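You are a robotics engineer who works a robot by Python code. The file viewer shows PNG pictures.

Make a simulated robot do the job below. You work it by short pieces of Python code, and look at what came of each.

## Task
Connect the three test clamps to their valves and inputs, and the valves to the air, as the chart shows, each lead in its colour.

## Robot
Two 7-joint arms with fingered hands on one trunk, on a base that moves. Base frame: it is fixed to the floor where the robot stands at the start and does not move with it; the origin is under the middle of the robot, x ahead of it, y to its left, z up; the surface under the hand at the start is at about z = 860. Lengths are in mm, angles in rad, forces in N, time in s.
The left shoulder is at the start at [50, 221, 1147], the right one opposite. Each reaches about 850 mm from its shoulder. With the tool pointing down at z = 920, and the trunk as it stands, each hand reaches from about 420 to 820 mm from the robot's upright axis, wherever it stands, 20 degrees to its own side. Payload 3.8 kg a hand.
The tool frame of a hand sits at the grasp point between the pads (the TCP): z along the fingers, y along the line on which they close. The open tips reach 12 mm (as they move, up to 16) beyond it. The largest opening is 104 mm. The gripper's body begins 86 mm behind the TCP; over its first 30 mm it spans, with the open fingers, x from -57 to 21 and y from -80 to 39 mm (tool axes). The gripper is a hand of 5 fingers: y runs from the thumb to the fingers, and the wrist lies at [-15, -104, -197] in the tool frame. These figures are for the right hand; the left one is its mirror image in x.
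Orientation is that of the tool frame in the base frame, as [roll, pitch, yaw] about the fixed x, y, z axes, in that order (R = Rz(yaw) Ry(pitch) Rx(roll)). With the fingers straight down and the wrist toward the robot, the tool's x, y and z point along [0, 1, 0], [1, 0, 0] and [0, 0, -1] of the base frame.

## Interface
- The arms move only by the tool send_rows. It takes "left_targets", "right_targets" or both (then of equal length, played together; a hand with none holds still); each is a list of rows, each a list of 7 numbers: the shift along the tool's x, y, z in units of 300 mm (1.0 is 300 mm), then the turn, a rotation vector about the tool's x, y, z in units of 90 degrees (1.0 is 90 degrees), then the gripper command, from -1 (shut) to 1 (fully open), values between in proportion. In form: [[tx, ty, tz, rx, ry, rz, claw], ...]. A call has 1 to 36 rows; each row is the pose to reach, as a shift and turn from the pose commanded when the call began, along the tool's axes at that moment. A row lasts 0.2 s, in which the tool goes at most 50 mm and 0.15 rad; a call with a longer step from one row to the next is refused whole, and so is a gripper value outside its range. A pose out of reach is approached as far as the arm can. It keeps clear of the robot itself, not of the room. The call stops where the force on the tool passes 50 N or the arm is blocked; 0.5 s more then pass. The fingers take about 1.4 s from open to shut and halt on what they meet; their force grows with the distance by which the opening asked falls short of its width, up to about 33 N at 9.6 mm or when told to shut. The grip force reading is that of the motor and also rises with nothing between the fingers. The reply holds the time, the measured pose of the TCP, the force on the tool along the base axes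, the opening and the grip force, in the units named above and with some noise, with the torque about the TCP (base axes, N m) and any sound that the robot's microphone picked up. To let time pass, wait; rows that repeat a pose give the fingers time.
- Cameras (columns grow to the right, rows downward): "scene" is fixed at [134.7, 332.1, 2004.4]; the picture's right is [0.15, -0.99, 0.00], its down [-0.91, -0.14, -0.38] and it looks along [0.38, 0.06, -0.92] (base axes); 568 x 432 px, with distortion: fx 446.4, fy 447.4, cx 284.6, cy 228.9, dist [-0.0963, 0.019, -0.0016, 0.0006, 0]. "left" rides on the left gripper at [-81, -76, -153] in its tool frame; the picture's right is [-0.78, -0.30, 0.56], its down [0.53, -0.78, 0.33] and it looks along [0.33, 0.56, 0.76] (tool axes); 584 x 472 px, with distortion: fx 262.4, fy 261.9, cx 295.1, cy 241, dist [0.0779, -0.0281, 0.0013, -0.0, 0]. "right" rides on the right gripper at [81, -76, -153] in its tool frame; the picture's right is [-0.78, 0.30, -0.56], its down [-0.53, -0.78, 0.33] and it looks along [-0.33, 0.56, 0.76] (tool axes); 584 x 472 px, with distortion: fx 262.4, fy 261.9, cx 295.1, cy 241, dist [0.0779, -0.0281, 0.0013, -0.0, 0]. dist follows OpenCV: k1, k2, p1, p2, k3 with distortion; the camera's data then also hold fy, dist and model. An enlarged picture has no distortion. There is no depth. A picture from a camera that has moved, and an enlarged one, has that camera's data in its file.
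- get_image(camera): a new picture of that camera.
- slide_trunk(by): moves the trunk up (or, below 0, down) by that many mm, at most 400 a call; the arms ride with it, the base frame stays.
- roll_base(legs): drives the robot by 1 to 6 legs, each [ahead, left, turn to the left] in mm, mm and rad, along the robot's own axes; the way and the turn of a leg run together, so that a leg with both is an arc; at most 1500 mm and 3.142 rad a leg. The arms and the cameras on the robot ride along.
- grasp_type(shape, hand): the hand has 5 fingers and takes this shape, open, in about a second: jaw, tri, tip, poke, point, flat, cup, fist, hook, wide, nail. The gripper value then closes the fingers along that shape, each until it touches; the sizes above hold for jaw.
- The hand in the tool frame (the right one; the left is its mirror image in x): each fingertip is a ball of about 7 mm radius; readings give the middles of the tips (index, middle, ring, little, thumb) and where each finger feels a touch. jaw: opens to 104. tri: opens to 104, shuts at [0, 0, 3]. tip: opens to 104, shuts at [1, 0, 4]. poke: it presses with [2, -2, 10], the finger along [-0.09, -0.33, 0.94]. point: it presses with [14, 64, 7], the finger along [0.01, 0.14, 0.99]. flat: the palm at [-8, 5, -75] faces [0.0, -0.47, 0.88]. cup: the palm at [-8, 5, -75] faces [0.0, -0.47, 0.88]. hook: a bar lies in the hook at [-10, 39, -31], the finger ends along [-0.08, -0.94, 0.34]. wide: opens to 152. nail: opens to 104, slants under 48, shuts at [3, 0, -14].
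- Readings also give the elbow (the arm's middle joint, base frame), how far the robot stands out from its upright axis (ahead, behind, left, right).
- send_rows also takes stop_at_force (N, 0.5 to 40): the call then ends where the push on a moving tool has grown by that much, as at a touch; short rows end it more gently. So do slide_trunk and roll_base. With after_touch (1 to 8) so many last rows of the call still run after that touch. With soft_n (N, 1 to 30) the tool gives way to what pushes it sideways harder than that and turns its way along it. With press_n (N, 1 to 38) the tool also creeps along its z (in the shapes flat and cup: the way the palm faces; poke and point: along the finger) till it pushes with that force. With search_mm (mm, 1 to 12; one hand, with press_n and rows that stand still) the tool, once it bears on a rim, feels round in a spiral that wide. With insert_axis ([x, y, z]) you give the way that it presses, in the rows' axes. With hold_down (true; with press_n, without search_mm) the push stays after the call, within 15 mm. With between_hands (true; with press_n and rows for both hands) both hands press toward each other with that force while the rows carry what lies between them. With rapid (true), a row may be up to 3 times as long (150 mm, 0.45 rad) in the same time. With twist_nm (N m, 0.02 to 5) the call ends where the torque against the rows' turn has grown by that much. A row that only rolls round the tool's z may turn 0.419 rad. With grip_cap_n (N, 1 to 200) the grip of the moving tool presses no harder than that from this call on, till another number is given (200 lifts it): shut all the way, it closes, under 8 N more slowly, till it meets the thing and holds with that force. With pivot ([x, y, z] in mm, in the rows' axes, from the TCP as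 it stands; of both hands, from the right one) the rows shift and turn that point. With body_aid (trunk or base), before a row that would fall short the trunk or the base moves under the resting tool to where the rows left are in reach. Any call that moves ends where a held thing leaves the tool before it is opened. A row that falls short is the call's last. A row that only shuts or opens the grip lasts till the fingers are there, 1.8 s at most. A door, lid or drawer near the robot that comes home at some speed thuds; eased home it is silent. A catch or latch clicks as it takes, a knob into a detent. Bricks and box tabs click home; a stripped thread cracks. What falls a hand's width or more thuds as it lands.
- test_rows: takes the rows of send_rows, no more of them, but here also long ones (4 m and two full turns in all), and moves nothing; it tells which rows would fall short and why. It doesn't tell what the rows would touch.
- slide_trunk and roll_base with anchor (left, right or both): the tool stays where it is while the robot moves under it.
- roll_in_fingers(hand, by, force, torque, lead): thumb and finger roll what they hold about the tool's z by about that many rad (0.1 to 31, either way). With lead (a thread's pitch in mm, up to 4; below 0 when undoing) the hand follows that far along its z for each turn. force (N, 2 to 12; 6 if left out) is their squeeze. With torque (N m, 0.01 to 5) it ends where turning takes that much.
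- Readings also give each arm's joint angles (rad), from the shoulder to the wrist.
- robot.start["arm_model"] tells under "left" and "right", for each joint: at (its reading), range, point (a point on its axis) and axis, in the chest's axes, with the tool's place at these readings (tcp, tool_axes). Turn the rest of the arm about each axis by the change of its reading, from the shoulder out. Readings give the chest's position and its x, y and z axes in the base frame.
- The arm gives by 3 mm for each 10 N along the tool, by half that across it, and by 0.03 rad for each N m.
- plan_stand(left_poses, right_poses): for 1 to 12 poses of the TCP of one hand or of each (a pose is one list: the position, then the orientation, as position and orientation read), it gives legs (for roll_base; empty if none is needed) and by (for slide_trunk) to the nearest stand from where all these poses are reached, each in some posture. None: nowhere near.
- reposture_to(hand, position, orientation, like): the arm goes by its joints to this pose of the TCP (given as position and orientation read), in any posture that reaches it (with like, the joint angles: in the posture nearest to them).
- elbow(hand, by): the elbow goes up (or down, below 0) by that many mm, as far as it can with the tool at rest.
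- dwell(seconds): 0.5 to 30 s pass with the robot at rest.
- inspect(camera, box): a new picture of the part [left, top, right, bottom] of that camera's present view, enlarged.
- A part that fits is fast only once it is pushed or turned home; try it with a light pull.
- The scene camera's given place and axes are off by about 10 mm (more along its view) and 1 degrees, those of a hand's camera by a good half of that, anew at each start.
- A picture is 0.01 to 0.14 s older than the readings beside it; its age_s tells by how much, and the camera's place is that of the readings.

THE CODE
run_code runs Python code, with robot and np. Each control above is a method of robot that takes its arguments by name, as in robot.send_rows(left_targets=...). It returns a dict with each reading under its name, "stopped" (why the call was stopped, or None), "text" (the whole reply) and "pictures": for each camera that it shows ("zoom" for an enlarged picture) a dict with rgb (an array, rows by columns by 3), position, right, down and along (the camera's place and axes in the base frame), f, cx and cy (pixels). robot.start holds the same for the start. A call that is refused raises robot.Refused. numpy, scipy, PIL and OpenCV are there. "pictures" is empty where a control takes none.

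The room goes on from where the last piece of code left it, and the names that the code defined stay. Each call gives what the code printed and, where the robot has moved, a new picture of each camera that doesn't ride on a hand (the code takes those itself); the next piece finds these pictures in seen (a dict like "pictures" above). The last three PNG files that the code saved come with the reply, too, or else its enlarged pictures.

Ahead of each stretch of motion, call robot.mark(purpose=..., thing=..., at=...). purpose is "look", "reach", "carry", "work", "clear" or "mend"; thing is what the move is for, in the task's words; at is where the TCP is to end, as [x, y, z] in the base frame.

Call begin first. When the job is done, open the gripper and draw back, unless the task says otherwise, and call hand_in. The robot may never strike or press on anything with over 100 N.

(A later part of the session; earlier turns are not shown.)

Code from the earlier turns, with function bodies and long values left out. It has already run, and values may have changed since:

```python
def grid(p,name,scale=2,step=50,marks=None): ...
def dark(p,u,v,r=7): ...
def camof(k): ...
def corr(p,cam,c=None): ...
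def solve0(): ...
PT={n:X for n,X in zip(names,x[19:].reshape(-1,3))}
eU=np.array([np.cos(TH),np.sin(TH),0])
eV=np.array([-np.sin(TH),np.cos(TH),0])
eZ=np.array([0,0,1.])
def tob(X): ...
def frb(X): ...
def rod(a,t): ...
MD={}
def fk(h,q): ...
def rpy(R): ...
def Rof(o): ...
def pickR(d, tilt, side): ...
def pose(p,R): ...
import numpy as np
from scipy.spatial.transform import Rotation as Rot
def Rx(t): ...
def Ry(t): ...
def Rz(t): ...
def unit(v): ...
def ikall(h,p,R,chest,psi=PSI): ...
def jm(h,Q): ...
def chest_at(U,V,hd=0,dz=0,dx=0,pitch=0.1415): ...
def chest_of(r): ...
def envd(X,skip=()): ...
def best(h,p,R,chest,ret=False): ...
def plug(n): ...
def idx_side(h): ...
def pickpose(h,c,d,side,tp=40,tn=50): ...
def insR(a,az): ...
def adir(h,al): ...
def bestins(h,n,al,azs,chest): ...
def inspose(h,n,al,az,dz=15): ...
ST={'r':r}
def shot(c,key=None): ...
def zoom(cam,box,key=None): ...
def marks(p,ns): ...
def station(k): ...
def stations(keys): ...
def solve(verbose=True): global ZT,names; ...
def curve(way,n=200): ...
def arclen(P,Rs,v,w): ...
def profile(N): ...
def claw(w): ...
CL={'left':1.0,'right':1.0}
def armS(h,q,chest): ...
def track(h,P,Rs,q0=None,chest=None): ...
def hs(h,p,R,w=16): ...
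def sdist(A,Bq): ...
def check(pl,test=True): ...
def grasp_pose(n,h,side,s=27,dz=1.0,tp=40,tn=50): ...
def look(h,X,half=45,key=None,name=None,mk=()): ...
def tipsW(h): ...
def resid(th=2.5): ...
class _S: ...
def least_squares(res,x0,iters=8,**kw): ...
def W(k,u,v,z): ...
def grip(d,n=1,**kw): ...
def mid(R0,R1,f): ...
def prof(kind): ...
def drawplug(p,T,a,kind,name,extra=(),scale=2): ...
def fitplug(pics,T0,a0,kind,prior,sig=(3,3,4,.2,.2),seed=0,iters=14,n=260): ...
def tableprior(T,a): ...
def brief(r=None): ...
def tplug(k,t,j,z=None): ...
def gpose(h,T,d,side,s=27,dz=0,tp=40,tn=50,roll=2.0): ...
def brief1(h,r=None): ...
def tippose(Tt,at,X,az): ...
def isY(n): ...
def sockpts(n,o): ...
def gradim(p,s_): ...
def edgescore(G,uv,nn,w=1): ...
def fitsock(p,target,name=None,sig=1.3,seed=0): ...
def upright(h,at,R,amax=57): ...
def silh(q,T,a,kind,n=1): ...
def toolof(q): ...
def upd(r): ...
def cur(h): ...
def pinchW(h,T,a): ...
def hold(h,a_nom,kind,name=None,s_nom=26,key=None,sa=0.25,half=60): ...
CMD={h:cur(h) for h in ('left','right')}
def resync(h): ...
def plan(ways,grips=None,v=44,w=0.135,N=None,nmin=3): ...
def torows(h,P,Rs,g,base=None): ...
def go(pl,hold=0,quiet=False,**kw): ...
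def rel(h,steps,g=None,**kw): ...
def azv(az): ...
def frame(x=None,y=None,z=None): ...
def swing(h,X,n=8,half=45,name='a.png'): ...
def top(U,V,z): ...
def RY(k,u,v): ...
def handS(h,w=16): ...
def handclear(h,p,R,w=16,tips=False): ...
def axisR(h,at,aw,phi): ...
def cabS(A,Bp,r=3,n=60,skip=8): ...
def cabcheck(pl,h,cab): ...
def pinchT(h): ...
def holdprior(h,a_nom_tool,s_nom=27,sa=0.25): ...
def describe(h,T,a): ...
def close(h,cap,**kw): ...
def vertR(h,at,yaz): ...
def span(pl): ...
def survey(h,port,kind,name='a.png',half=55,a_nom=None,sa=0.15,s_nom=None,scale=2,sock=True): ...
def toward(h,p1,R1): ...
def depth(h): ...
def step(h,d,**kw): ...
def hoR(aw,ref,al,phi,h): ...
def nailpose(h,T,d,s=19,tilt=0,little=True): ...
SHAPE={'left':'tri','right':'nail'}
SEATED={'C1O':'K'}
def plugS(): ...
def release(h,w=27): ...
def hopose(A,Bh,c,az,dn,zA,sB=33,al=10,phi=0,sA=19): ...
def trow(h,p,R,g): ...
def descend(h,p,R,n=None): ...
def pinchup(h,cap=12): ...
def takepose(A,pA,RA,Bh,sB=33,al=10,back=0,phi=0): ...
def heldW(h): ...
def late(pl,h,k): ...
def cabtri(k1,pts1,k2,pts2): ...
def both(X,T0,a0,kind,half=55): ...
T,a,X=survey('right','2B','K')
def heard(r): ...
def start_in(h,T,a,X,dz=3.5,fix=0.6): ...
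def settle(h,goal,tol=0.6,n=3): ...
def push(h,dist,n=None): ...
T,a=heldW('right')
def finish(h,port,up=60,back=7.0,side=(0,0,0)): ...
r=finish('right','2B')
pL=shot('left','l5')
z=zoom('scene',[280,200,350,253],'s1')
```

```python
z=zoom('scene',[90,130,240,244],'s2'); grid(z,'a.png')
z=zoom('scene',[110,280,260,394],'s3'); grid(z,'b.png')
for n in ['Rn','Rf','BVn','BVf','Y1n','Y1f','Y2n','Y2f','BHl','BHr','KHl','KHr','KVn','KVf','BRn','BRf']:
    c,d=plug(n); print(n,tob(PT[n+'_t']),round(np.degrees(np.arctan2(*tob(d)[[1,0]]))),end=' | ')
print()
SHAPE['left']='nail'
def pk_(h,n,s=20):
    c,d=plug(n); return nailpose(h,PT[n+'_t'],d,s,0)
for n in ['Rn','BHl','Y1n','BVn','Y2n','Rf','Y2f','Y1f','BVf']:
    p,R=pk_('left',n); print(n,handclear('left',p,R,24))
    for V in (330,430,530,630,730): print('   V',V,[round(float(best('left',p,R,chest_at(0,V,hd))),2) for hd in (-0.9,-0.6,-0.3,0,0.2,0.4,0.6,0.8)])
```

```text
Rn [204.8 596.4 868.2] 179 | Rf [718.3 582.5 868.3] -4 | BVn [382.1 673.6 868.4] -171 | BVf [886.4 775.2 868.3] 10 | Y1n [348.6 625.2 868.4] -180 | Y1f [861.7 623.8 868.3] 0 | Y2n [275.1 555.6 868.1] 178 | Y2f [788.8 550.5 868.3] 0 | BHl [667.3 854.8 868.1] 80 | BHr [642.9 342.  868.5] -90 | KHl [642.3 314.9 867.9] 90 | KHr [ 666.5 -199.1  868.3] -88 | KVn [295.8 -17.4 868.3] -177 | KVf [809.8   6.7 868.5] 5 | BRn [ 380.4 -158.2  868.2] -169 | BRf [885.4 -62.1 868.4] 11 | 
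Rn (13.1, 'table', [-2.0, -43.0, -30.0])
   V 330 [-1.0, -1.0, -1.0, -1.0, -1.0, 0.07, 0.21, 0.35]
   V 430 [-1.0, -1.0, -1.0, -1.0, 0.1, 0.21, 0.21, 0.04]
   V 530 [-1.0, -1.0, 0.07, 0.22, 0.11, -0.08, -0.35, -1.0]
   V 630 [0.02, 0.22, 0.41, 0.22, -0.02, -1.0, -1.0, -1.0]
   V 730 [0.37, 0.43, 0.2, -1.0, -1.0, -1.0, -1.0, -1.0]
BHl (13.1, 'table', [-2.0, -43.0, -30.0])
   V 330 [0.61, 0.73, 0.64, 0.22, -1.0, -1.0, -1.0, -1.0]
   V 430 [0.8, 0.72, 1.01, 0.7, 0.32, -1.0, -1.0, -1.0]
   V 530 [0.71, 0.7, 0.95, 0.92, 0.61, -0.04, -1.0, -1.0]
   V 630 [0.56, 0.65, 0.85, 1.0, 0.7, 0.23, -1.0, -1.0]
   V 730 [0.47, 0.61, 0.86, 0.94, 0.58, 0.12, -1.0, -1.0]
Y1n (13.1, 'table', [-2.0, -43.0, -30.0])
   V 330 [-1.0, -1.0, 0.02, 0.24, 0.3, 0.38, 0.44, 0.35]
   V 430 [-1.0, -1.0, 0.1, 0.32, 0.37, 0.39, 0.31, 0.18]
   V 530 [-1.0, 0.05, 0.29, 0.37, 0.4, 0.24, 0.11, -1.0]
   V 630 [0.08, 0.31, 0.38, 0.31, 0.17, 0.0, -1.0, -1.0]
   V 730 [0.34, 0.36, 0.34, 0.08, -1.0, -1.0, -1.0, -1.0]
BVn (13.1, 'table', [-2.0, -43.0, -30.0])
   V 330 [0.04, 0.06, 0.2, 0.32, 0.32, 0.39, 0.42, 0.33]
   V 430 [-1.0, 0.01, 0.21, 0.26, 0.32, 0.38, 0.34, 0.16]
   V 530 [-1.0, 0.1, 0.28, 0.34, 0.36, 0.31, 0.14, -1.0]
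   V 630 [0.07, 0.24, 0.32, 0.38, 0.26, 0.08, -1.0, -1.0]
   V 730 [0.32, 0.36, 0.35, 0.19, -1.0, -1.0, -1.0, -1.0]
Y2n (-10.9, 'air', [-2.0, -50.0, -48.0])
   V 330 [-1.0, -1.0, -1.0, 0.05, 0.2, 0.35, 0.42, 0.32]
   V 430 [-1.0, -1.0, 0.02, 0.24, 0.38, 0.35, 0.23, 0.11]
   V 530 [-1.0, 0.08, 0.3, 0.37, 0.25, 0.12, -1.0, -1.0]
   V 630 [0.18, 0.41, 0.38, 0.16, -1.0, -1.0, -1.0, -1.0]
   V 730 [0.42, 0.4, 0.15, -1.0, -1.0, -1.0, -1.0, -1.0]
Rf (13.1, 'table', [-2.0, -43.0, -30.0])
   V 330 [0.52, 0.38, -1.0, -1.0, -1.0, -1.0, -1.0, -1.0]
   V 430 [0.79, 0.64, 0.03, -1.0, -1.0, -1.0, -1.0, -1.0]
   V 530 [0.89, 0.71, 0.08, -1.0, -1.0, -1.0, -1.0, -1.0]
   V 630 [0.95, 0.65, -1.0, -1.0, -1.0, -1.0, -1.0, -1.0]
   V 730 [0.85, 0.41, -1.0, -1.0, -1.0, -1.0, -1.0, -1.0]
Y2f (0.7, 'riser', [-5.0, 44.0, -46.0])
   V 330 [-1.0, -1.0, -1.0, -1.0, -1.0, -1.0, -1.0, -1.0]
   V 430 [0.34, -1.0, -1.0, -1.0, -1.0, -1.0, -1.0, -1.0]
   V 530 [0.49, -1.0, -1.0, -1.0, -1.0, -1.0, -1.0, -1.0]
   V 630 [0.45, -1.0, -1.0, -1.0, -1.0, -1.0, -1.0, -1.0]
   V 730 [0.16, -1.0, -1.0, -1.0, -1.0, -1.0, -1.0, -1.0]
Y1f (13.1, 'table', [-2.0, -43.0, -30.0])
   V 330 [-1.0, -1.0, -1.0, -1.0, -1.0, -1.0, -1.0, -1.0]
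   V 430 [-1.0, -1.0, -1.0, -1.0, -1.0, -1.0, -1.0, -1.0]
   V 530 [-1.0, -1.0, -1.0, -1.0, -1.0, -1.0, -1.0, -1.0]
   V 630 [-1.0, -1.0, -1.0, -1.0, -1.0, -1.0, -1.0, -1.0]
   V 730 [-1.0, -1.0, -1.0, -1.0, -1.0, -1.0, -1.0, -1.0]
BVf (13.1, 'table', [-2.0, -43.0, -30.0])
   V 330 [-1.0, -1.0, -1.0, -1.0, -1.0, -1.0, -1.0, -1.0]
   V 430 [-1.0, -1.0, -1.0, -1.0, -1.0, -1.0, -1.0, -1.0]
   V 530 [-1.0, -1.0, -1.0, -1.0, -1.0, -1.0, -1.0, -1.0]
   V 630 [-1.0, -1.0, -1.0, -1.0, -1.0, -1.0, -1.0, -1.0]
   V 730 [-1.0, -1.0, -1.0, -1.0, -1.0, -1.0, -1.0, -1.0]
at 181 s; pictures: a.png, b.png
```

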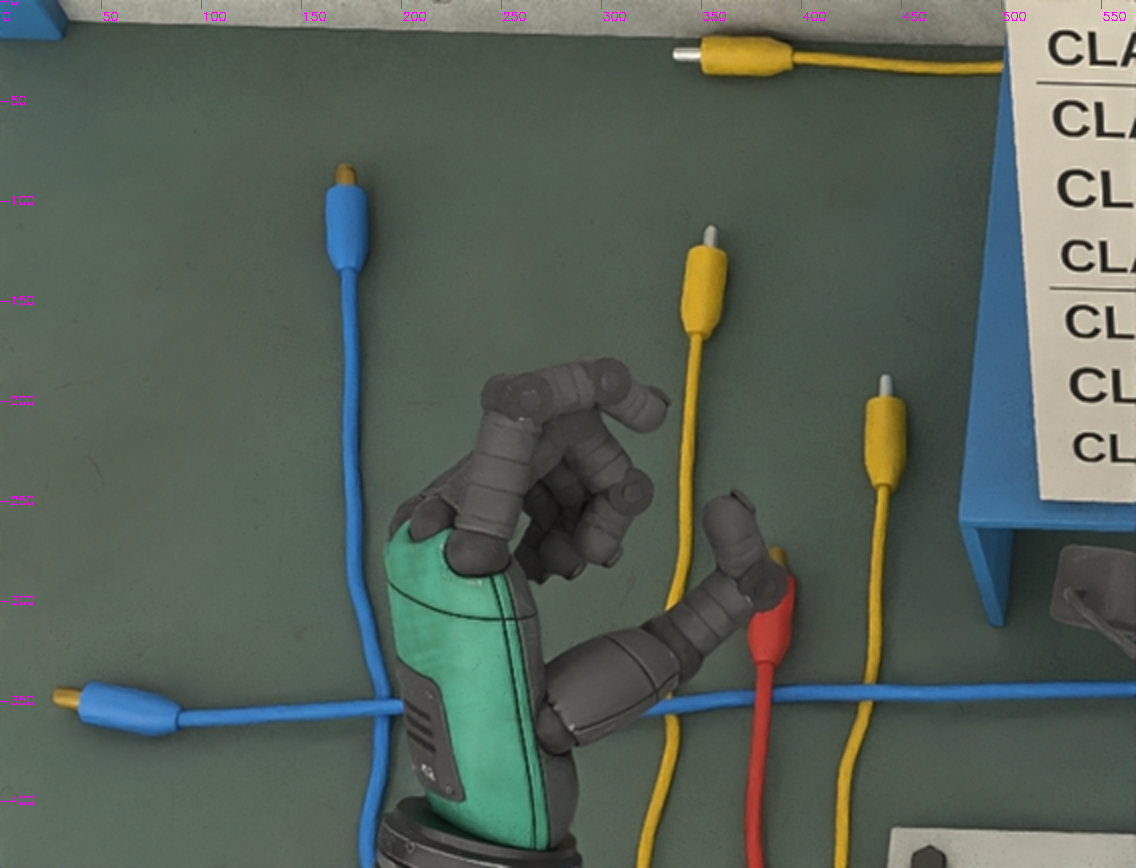

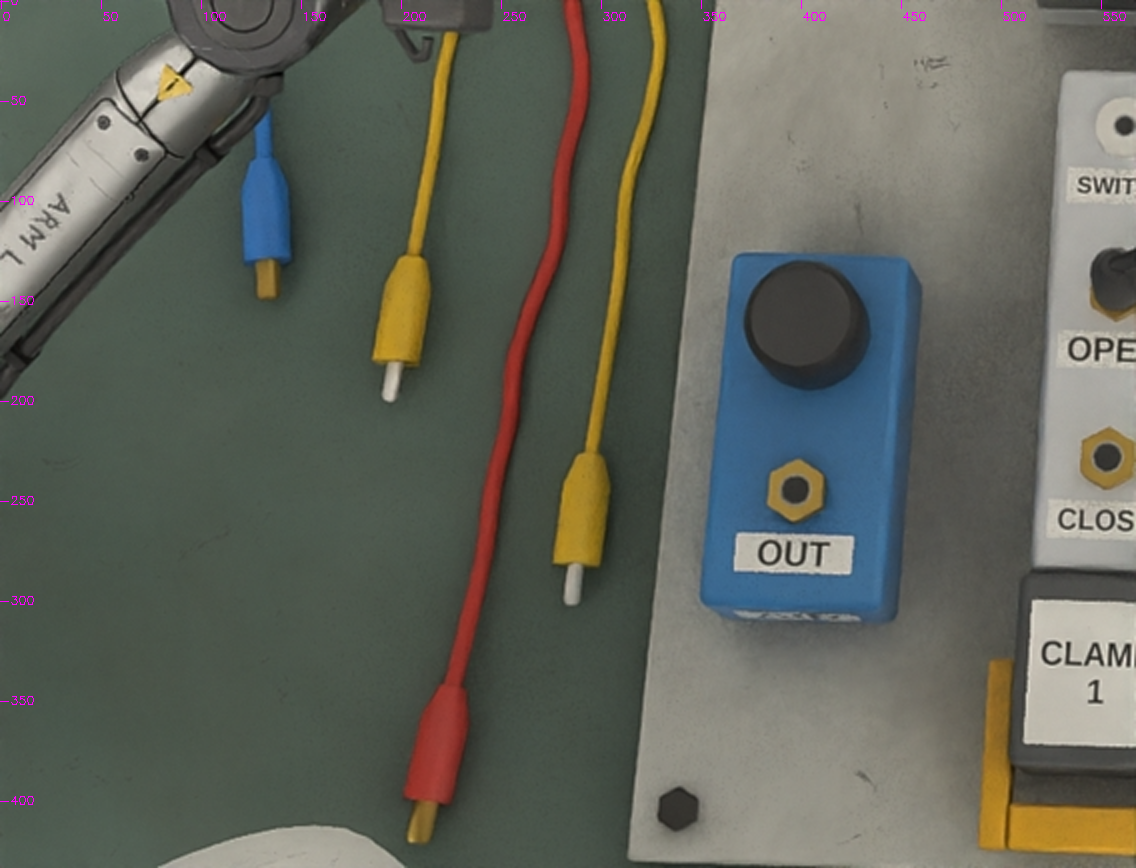

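```python
ch=chest_of(ST['r'])
T,d,J=tplug('s3',(419,842),(455,686)); TR,dR=T,d
for tilt in (0,10,20):
    p,R=nailpose('left',T,d,20,tilt); b=best('left',p,R,ch,True); print(tilt,round(b[0],2),b[1].round(2).tolist(),tob(b[2]))
p,R=nailpose('left',T,d,20,0)
print(robot.test_rows(left_targets=[trow('left',frb([400,640,1080]),mid(CMD['left'][1],R,0.6),-0.5),trow('left',p+[0,0,80],R,-0.5),trow('left',p,R,-0.5)])['text'])
print(MD['left']['rng'].round(2).tolist())
def toppose(A,J,zaz,dn,zel=0):
    """A's pose with the held plug's junction at bench J; fingers toward zaz (zel deg up); plug tip dn deg down"""
    z=azv(zaz)*np.cos(np.radians(zel))+eZ*np.sin(np.radians(zel)); h_=azv(zaz-90*idx_side(A)); u=np.cross(z,h_); u*=np.sign(u[2])
    a=h_*np.cos(np.radians(dn))-u*np.sin(np.radians(dn)); R=frame(x=a*(-idx_side(A)),z=z)
    return frb(J)+a*30-R@[2.2*idx_side(A),0,-14.8],R
for J in ([680,585,1345],[500,470,1325]):
  for zel in (0,-30):
    for zaz in (-60,-40,-20,0,20): print(J,zel,zaz,[round(float(best('left',*toppose('left',J,zaz,dn,zel),ch)),2) for dn in (30,0,-30,-60,-90)])
```

```text
plug [206.8 597.6 868.4] [255.6 592.1 868.4] len 49.1 az 173
0 0.15 [1.78, 0.15, -1.96, 2.28, 1.66, -1.82, -2.68] [ 344.5  766.6 1161.7]
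10 0.3 [1.95, 0.11, -2.05, 2.21, -1.28, 1.63, 0.24] [ 339.1  755.9 1211.3]
20 0.39 [2.02, 0.09, -2.11, 2.13, -1.11, 1.57, 0.01] [ 334.8  749.4 1229.4]
left hand would fall short: row 1, 2, 3 (row 1: joint 4, 6 at its end (1 is at the shoulder); short by 49.0 mm and 0.227 rad; another posture of the arm reaches the last pose; with body_aid the robot looks for a place from which the rows are in reach)
left fingertips at the last pose, as now bent (base frame): [[152.0, 641.0, 870.0], [141.0, 613.0, 904.0], [125.0, 610.0, 913.0], [113.0, 609.0, 919.0], [151.0, 594.0, 871.0]]
[[-1.15, 2.97], [-0.4, 2.57], [-2.57, 2.57], [0.03, 2.51], [-2.86, 2.86], [-2.01, 2.01], [-3.0, 3.0]]
[680, 585, 1345] 0 -60 [0.93, 0.54, -1.0, -1.0, -1.0]
[680, 585, 1345] 0 -40 [0.87, 0.97, 0.72, 0.48, 0.31]
[680, 585, 1345] 0 -20 [0.91, 0.96, 1.07, 0.96, 0.83]
[680, 585, 1345] 0 0 [0.75, 0.89, 0.88, 0.96, 1.0]
[680, 585, 1345] 0 20 [0.52, 0.74, 0.87, 0.9, 0.9]
[680, 585, 1345] -30 -60 [0.86, 0.41, -1.0, -1.0, -1.0]
[680, 585, 1345] -30 -40 [1.01, 0.92, 0.52, -1.0, -1.0]
[680, 585, 1345] -30 -20 [0.9, 0.99, 0.94, 0.57, -1.0]
[680, 585, 1345] -30 0 [0.63, 0.92, 1.01, 0.87, 0.45]
[680, 585, 1345] -30 20 [0.41, 0.61, 0.85, 0.86, 0.59]
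[500, 470, 1325] 0 -60 [0.47, 0.64, 0.83, 0.98, 1.0]
[500, 470, 1325] 0 -40 [0.38, 0.44, 0.55, 0.66, 0.76]
[500, 470, 1325] 0 -20 [0.42, 0.36, 0.38, 0.46, 0.58]
[500, 470, 1325] 0 0 [0.41, 0.41, 0.34, 0.38, 0.52]
[500, 470, 1325] 0 20 [0.24, 0.42, 0.45, 0.46, 0.61]
[500, 470, 1325] -30 -60 [0.5, 0.69, 0.96, 0.91, 0.65]
[500, 470, 1325] -30 -40 [0.39, 0.48, 0.68, 0.93, 0.85]
[500, 470, 1325] -30 -20 [0.43, 0.4, 0.51, 0.73, 0.87]
[500, 470, 1325] -30 0 [0.22, 0.44, 0.49, 0.64, 0.81]
[500, 470, 1325] -30 20 [-0.11, 0.16, 0.42, 0.62, 0.66]
at 181 s; pictures: scene
```

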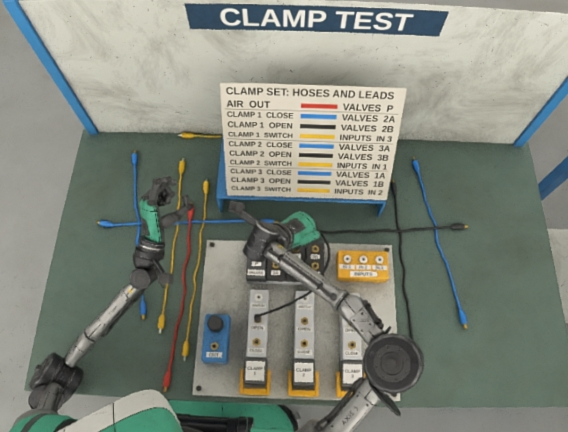

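```python
resync('right'); p0,R0=CMD['right']
robot.mark(purpose='clear',thing='black lead in VALVES 2B',at=(p0+[0,0,75]+azv(160)*30).tolist())
r=rel('right',[np.array([0,0,75*f])+azv(160)*30*f for f in np.linspace(0,1,9)[1:]],stop_at_force=6)
grid(shot('right'),'a.png')
```

```text
["right joints allow a turn about the tool's z of: [1.745, -3.142]"]
err [-19.7   7.7  47.8] 0.002 t 183.2 stopped in row 4 (right hand): the force on the tool changed by as much as was asked; the commanded pose now lies on the row's line, as far along as the tool got [] right [ 557.4  287.3 1032.6] F [-1.1, -0.5, 0.0] w 27.1 g 0.0 tips [7.9, 20.0, 3.6] [0.6, -22.3, 2.6] touch []
   moved [-8.5  2.6 27.2]
at 183 s; pictures: scene, a.png
```

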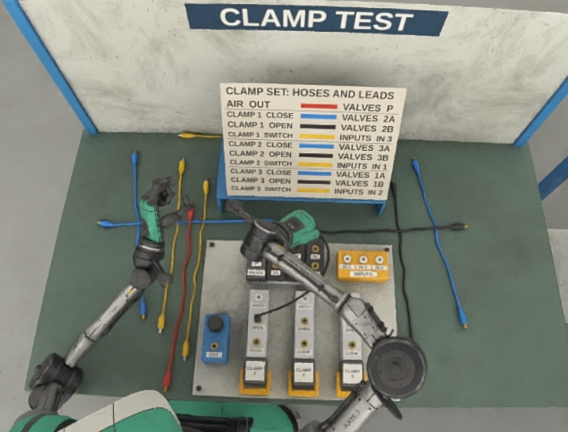

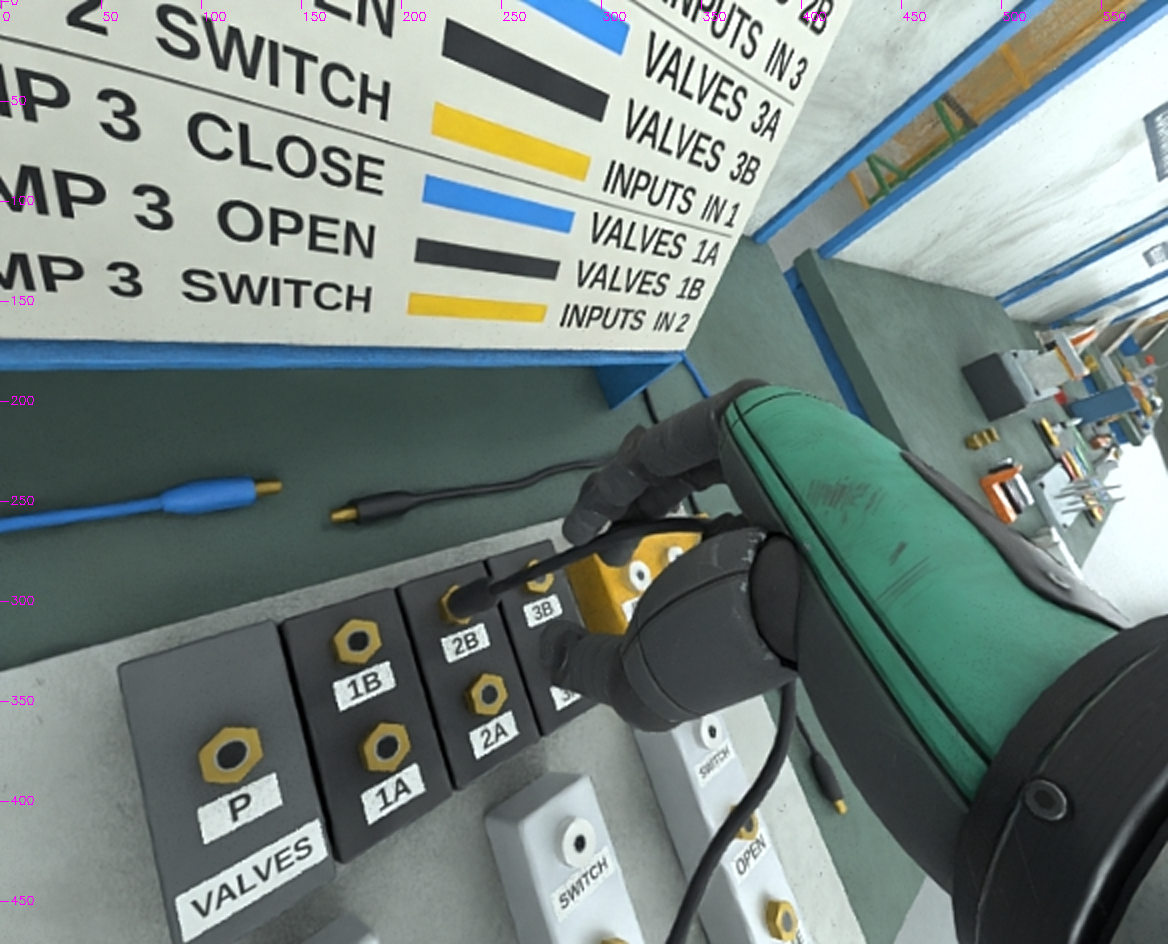

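```python
resync('right')
r=rel('right',[np.array([0,0,70*f])+azv(160)*20*f for f in (0.15,0.35,0.6,0.85,1)],stop_at_force=6)
grid(shot('right'),'a.png'); z=zoom('scene',[190,200,400,360],'s1'); grid(z,'b.png')
```

```text
["right joints allow a turn about the tool's z of: [1.745, -3.142]"]
err [-19.2   6.   66.6] 0.002 t 184.3 stopped in row 2 (right hand): the force on the tool changed by as much as was asked; the commanded pose now lies on the row's line, as far along as the tool got [] right [ 555.8  289.3 1035.5] F [0.7, -1.0, -1.5] w 28.9 g 0.1 tips [9.1, 21.8, 4.2] [0.6, -22.3, 2.6] touch []
   moved [0.4 0.8 3.4]
at 184 s; pictures: scene, a.png, b.png
```

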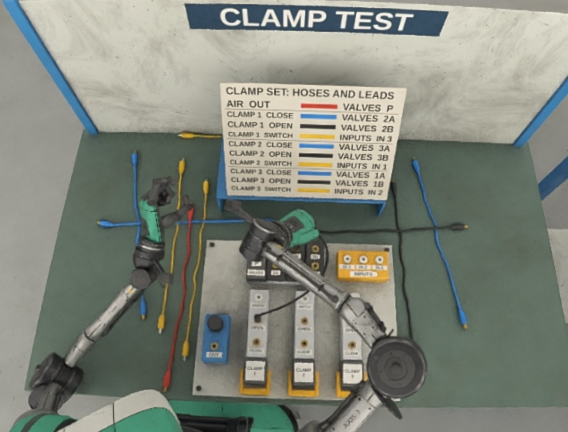

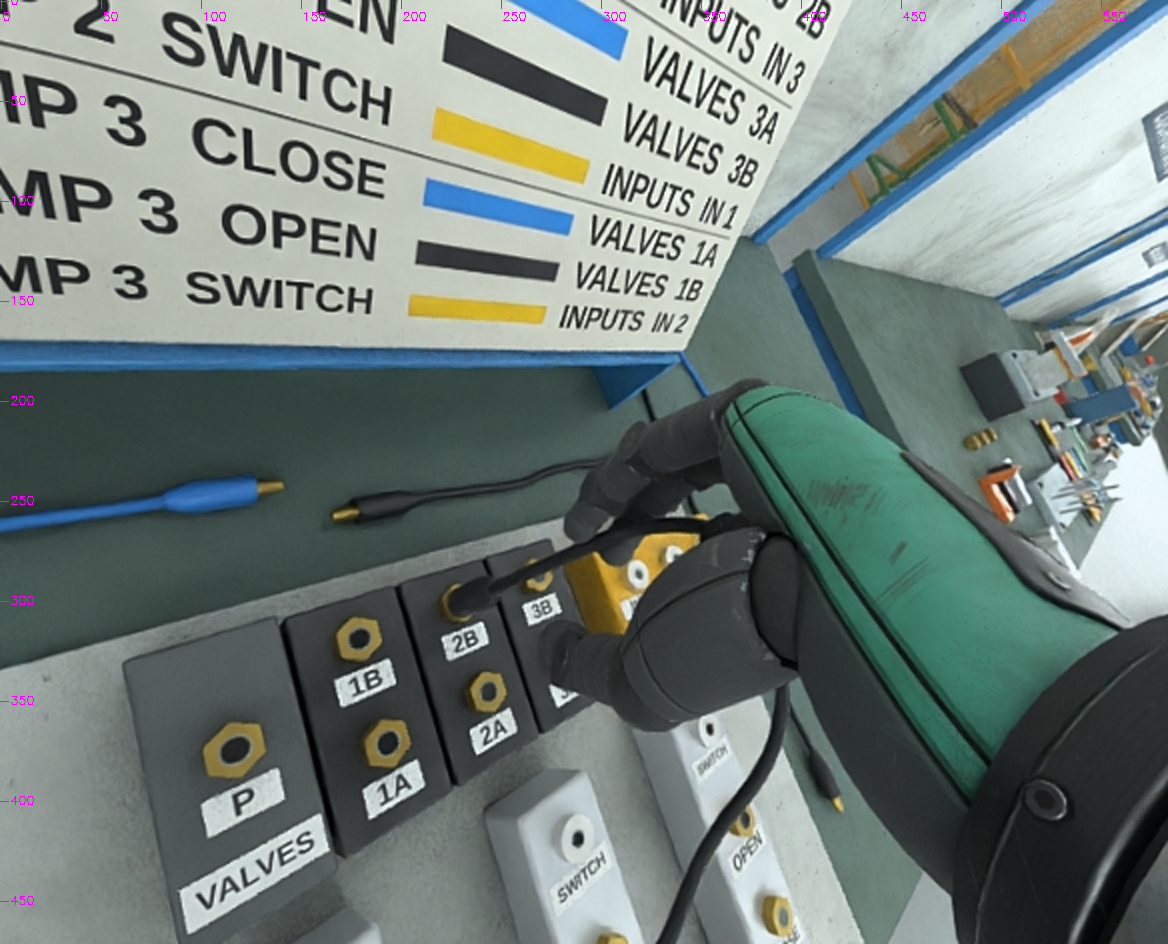

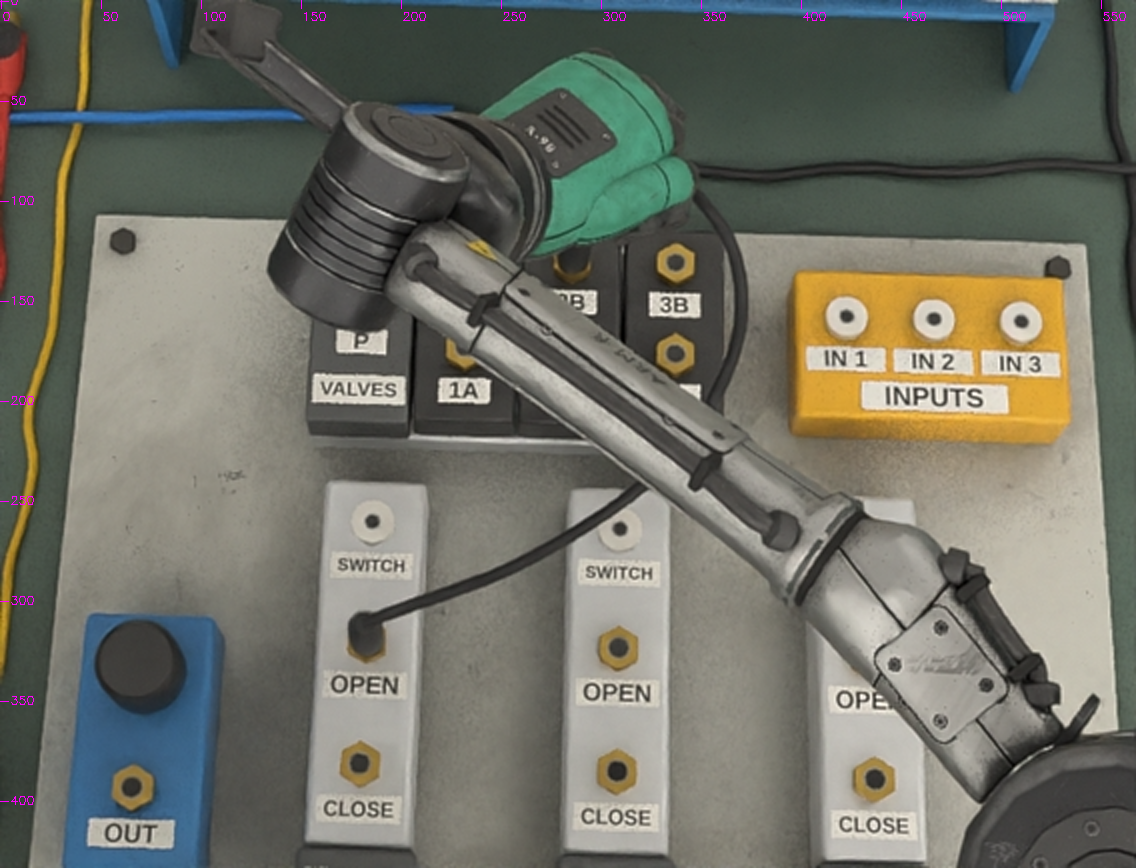

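```python
resync('right')
robot.mark(purpose='mend',thing='black cable hooked on the ring finger',at=(CMD['right'][0]+eV*58-eU*6-eZ*14).tolist())
r=rel('right',[(eV*58-eU*6)*f-eZ*14*min(1,2*f) for f in (0.12,0.3,0.5,0.7,0.88,1)],stop_at_force=8)
grid(shot('right'),'a.png'); z=zoom('scene',[190,200,400,360],'s1'); grid(z,'b.png')
```

```text
["right joints allow a turn about the tool's z of: [1.745, -3.316]"]
err [-1.2  3.1  2.1] 0.007 t 187.2 None [] right [ 550.9  345.3 1020.3] F [0.6, -3.2, -3.1] w 27.9 g 0.0 tips [8.9, 20.7, 4.4] [0.6, -22.3, 2.6] touch []
   moved [ -4.8  54.9 -16.1]
at 187 s; pictures: scene, a.png, b.png
```

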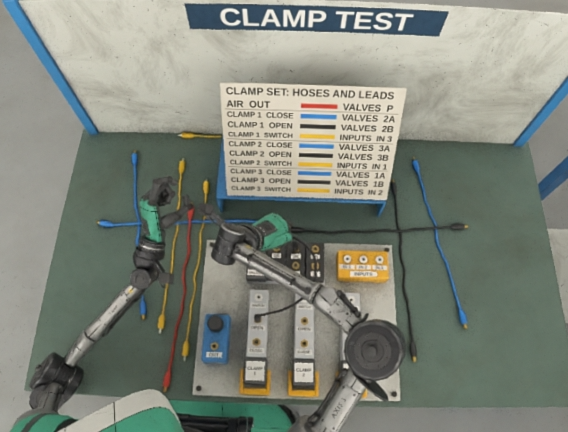

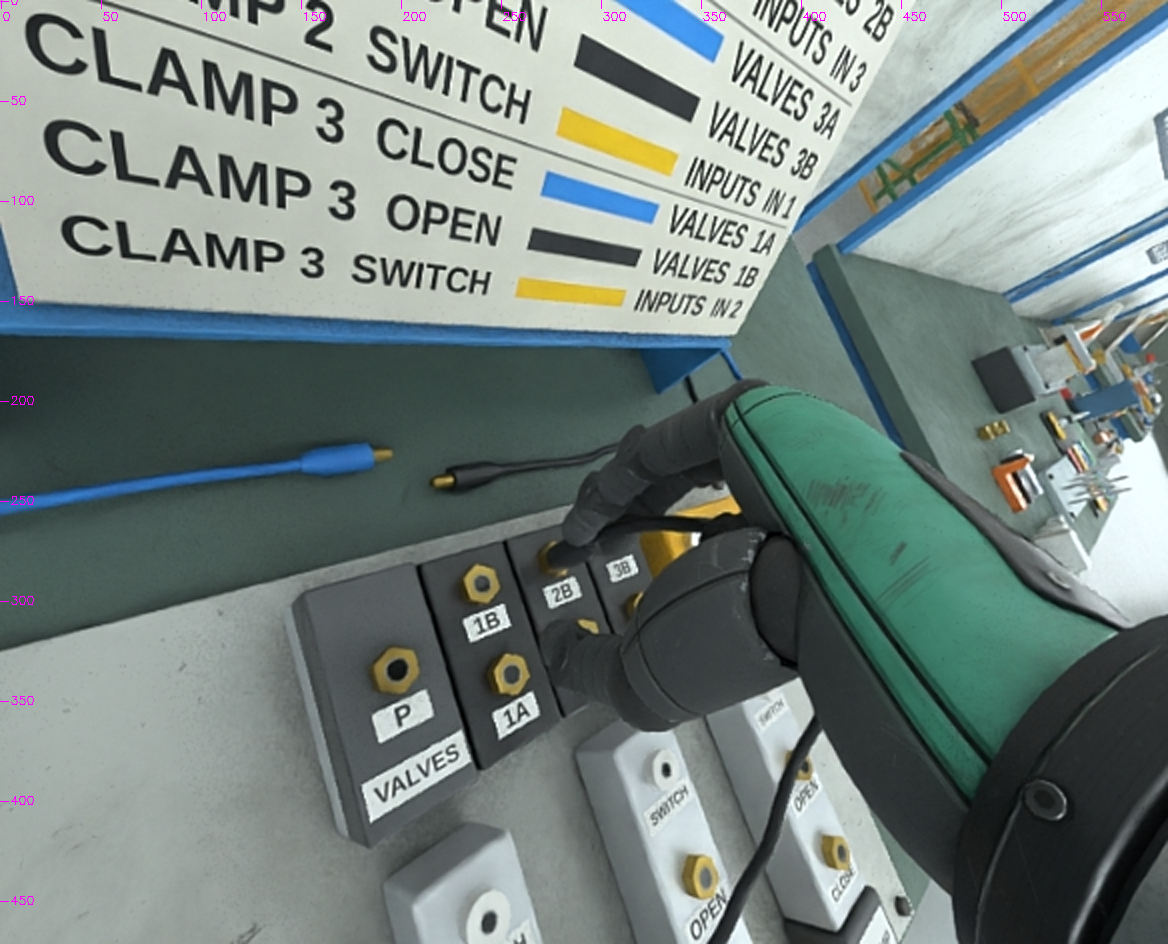

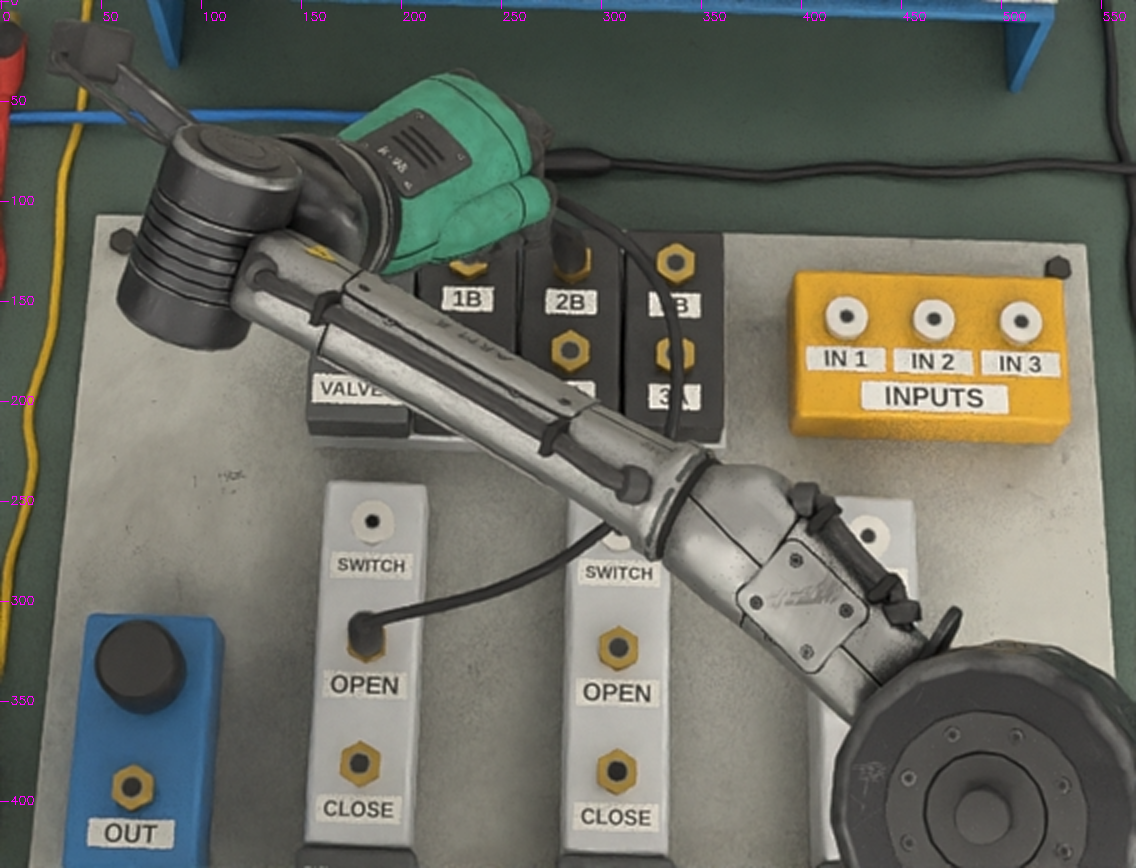

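```python
z=zoom('right',[270,220,400,325],'r6'); im=np.clip((z['rgb']/255.)**0.55*255,0,255).astype(np.uint8); z2=dict(z); z2['rgb']=im; grid(z2,'a.png',marks=marks(z,list(tipsW('right'))))
z=zoom('scene',[260,210,330,263],'s1'); im=np.clip((z['rgb']/255.)**0.6*255,0,255).astype(np.uint8); z2=dict(z); z2['rgb']=im; grid(z2,'b.png',marks=marks(z,list(tipsW('right'))))
print(ST['r']['right_fingertips'],ST['r'].get('right_touch'),ST['r']['right_ft_force'],ST['r']['right_ft_torque'])
p,R=cur('right'); F=R.T@np.array(ST['r']['right_ft_force']); M=R.T@np.array(ST['r']['right_ft_torque'])*1000; print('F tool',F,'M',M,'line point',np.cross(F,M)/(F@F),'anchor',R.T@(PT['2B']+[0,0,37]-p))
```

```text
[[8.9, 20.7, 4.4], [-9.1, 24.7, 4.6], [-25.1, -7.0, -54.5], [-35.8, -9.6, -61.9], [0.6, -22.3, 2.6]] None [0.6, -3.2, -3.1] [-0.01, 0.01, -0.05]
F tool [-2.   2.3  3.3] M [  3.6 -15.9  49.3] line point [8.3 5.5 1.2] anchor [-27.1  51.9  59.4]
at 187 s; pictures: a.png, b.png
```

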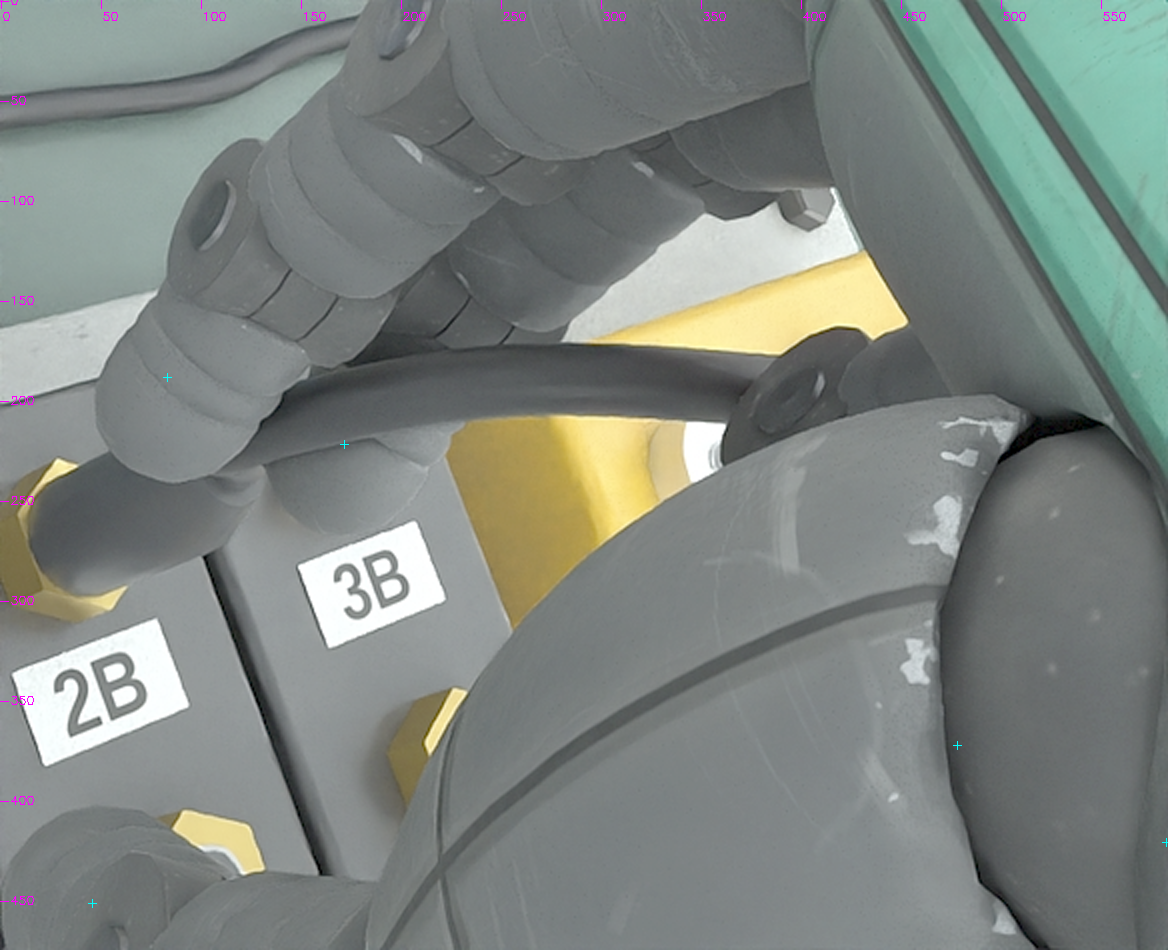

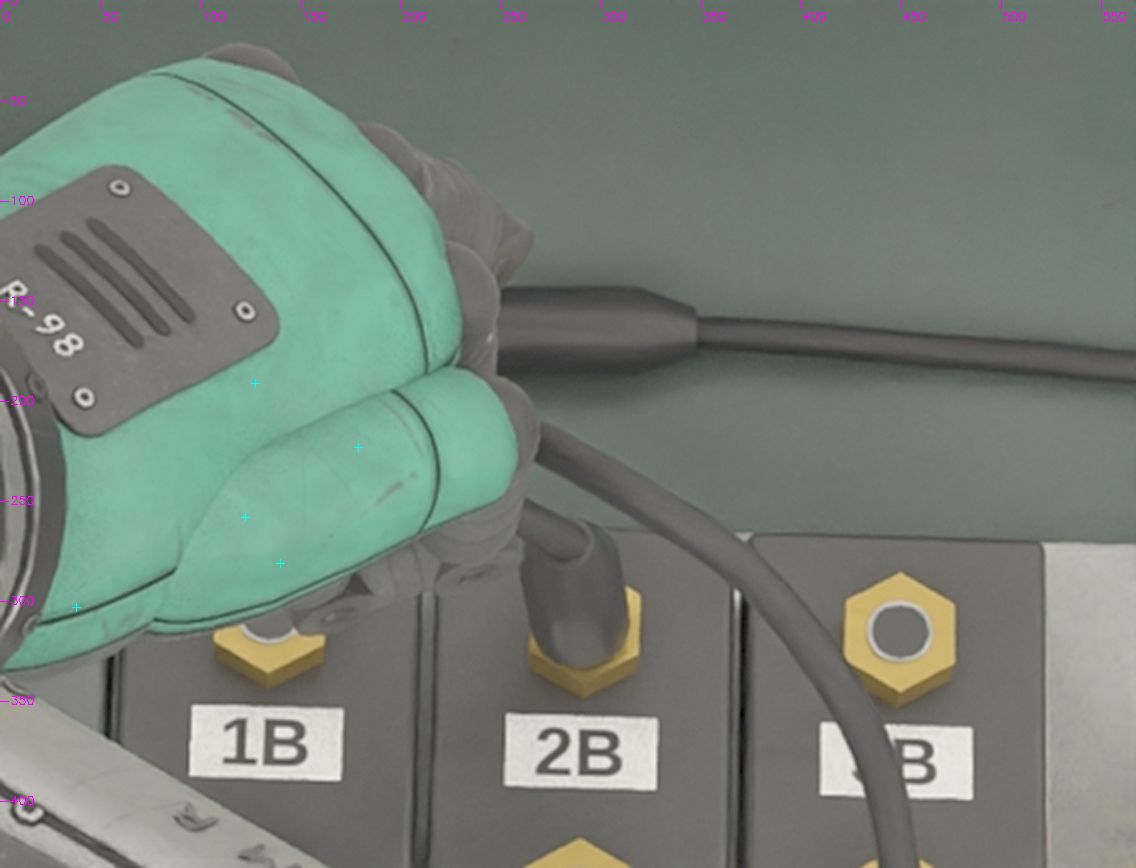

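```python
resync('right'); R=CMD['right'][1]
robot.mark(purpose='mend',thing='black cable caught on the middle finger',at=(CMD['right'][0]+R@[22,58,-8]).tolist())
r=rel('right',[R@np.array(x,float) for x in [(-2,8,2),(-3,22,3),(-1,38,2),(6,50,-1),(15,56,-5),(22,58,-8)]],stop_at_force=8)
def bright(cam,box,name,g=0.6,mk=()):
    z=zoom(cam,box,'zz'); z2=dict(z); z2['rgb']=np.clip((z['rgb']/255.)**g*255,0,255).astype(np.uint8); grid(z2,name,marks=marks(z,list(mk)) if len(mk) else None); return z
bright('right',[220,200,420,362],'a.png'); bright('scene',[260,200,350,268],'b.png');
```

```text
["right joints allow a turn about the tool's z of: [1.396, -2.793]"]
err [12.5  1.4  5.3] 0.007 t 190.7 stopped in row 6 (right hand): the force on the tool changed by as much as was asked; the commanded pose now lies on the row's line, as far along as the tool got [] right [ 595.5  316.6 1022.5] F [-1.4, -1.4, -1.8] w 28.2 g 0.0 tips [9.1, 21.2, 3.9] [0.6, -22.3, 2.6] touch []
   moved [ 43.9 -26.8   4. ]
at 191 s; pictures: scene, a.png, b.png
```

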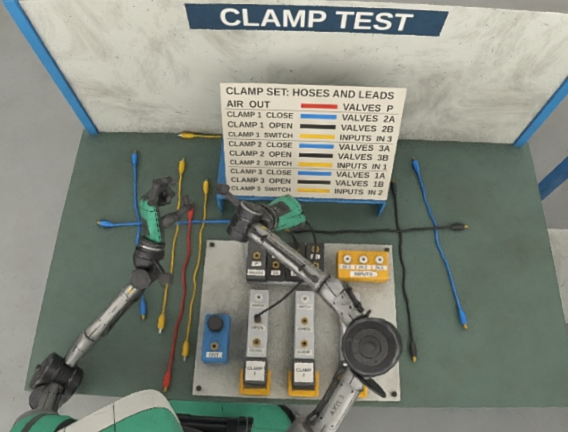

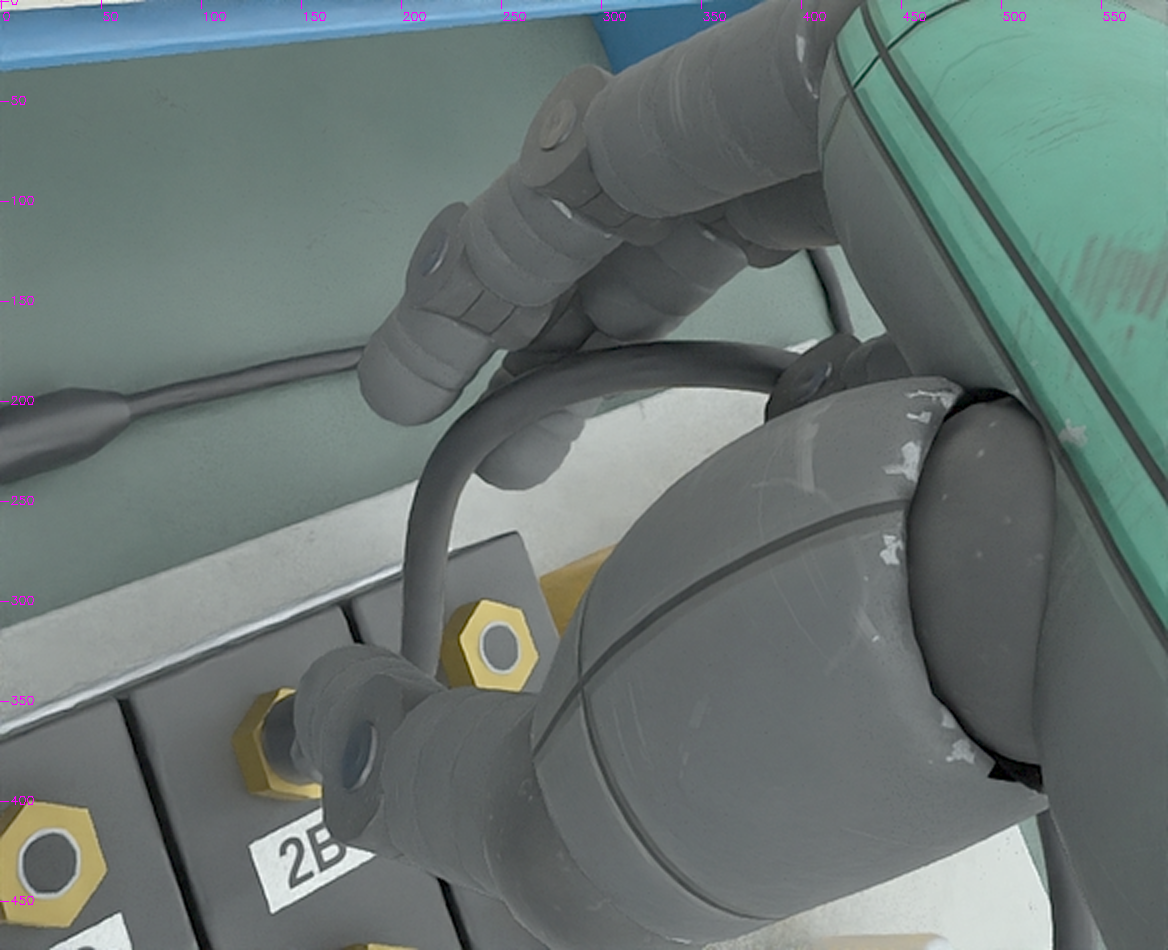

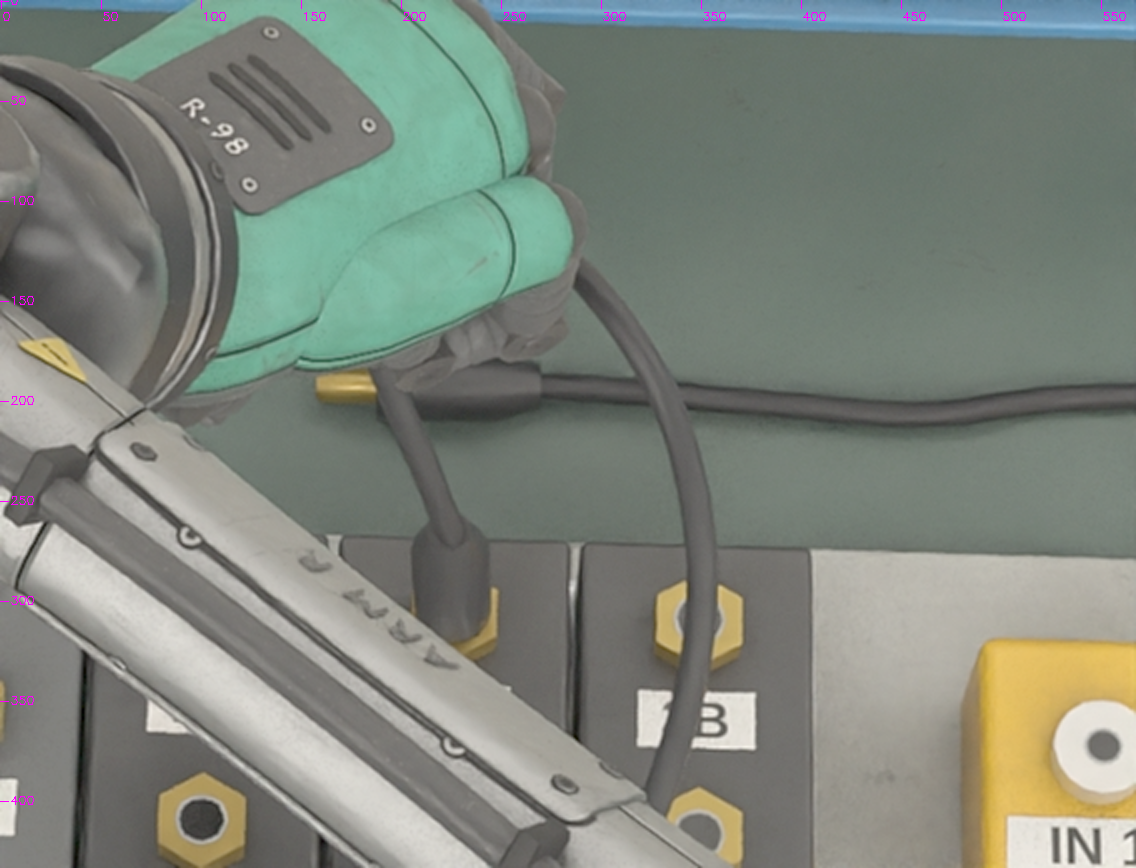

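```python
resync('right'); p,R=CMD['right']
st=np.array([R@np.array([-36,-20,14.])*f for f in (0.15,0.4,0.65,0.88,1,1,1,1)])
pl={'right':(p+st,Rot.from_matrix([R]*8),np.array([claw(w) for w in (28,28,34,48,62,76,90,90)]))}
print([handclear('right',pl['right'][0][i],R,(pl['right'][2][i]+1)*52)[0] for i in range(8)])
r=go(pl)
bright('right',[200,170,440,364],'a.png'); bright('scene',[260,200,350,268],'b.png');
```

```text
[91.7, 88.4, 85.0, 81.8, 80.0, 79.8, 79.5, 79.5]
["right joints allow a turn about the tool's z of: [1.745, -3.316]"]
err [0.5 0.1 0.4] 0.001 t 193.3 None [] right [ 556.8  306.  1009.6] F [0.2, 0.1, 0.4] w 90.4 g 0.1 tips [9.0, 51.7, 4.0] [-0.1, -53.1, 3.0] touch []
at 194 s; pictures: scene, a.png, b.png
```

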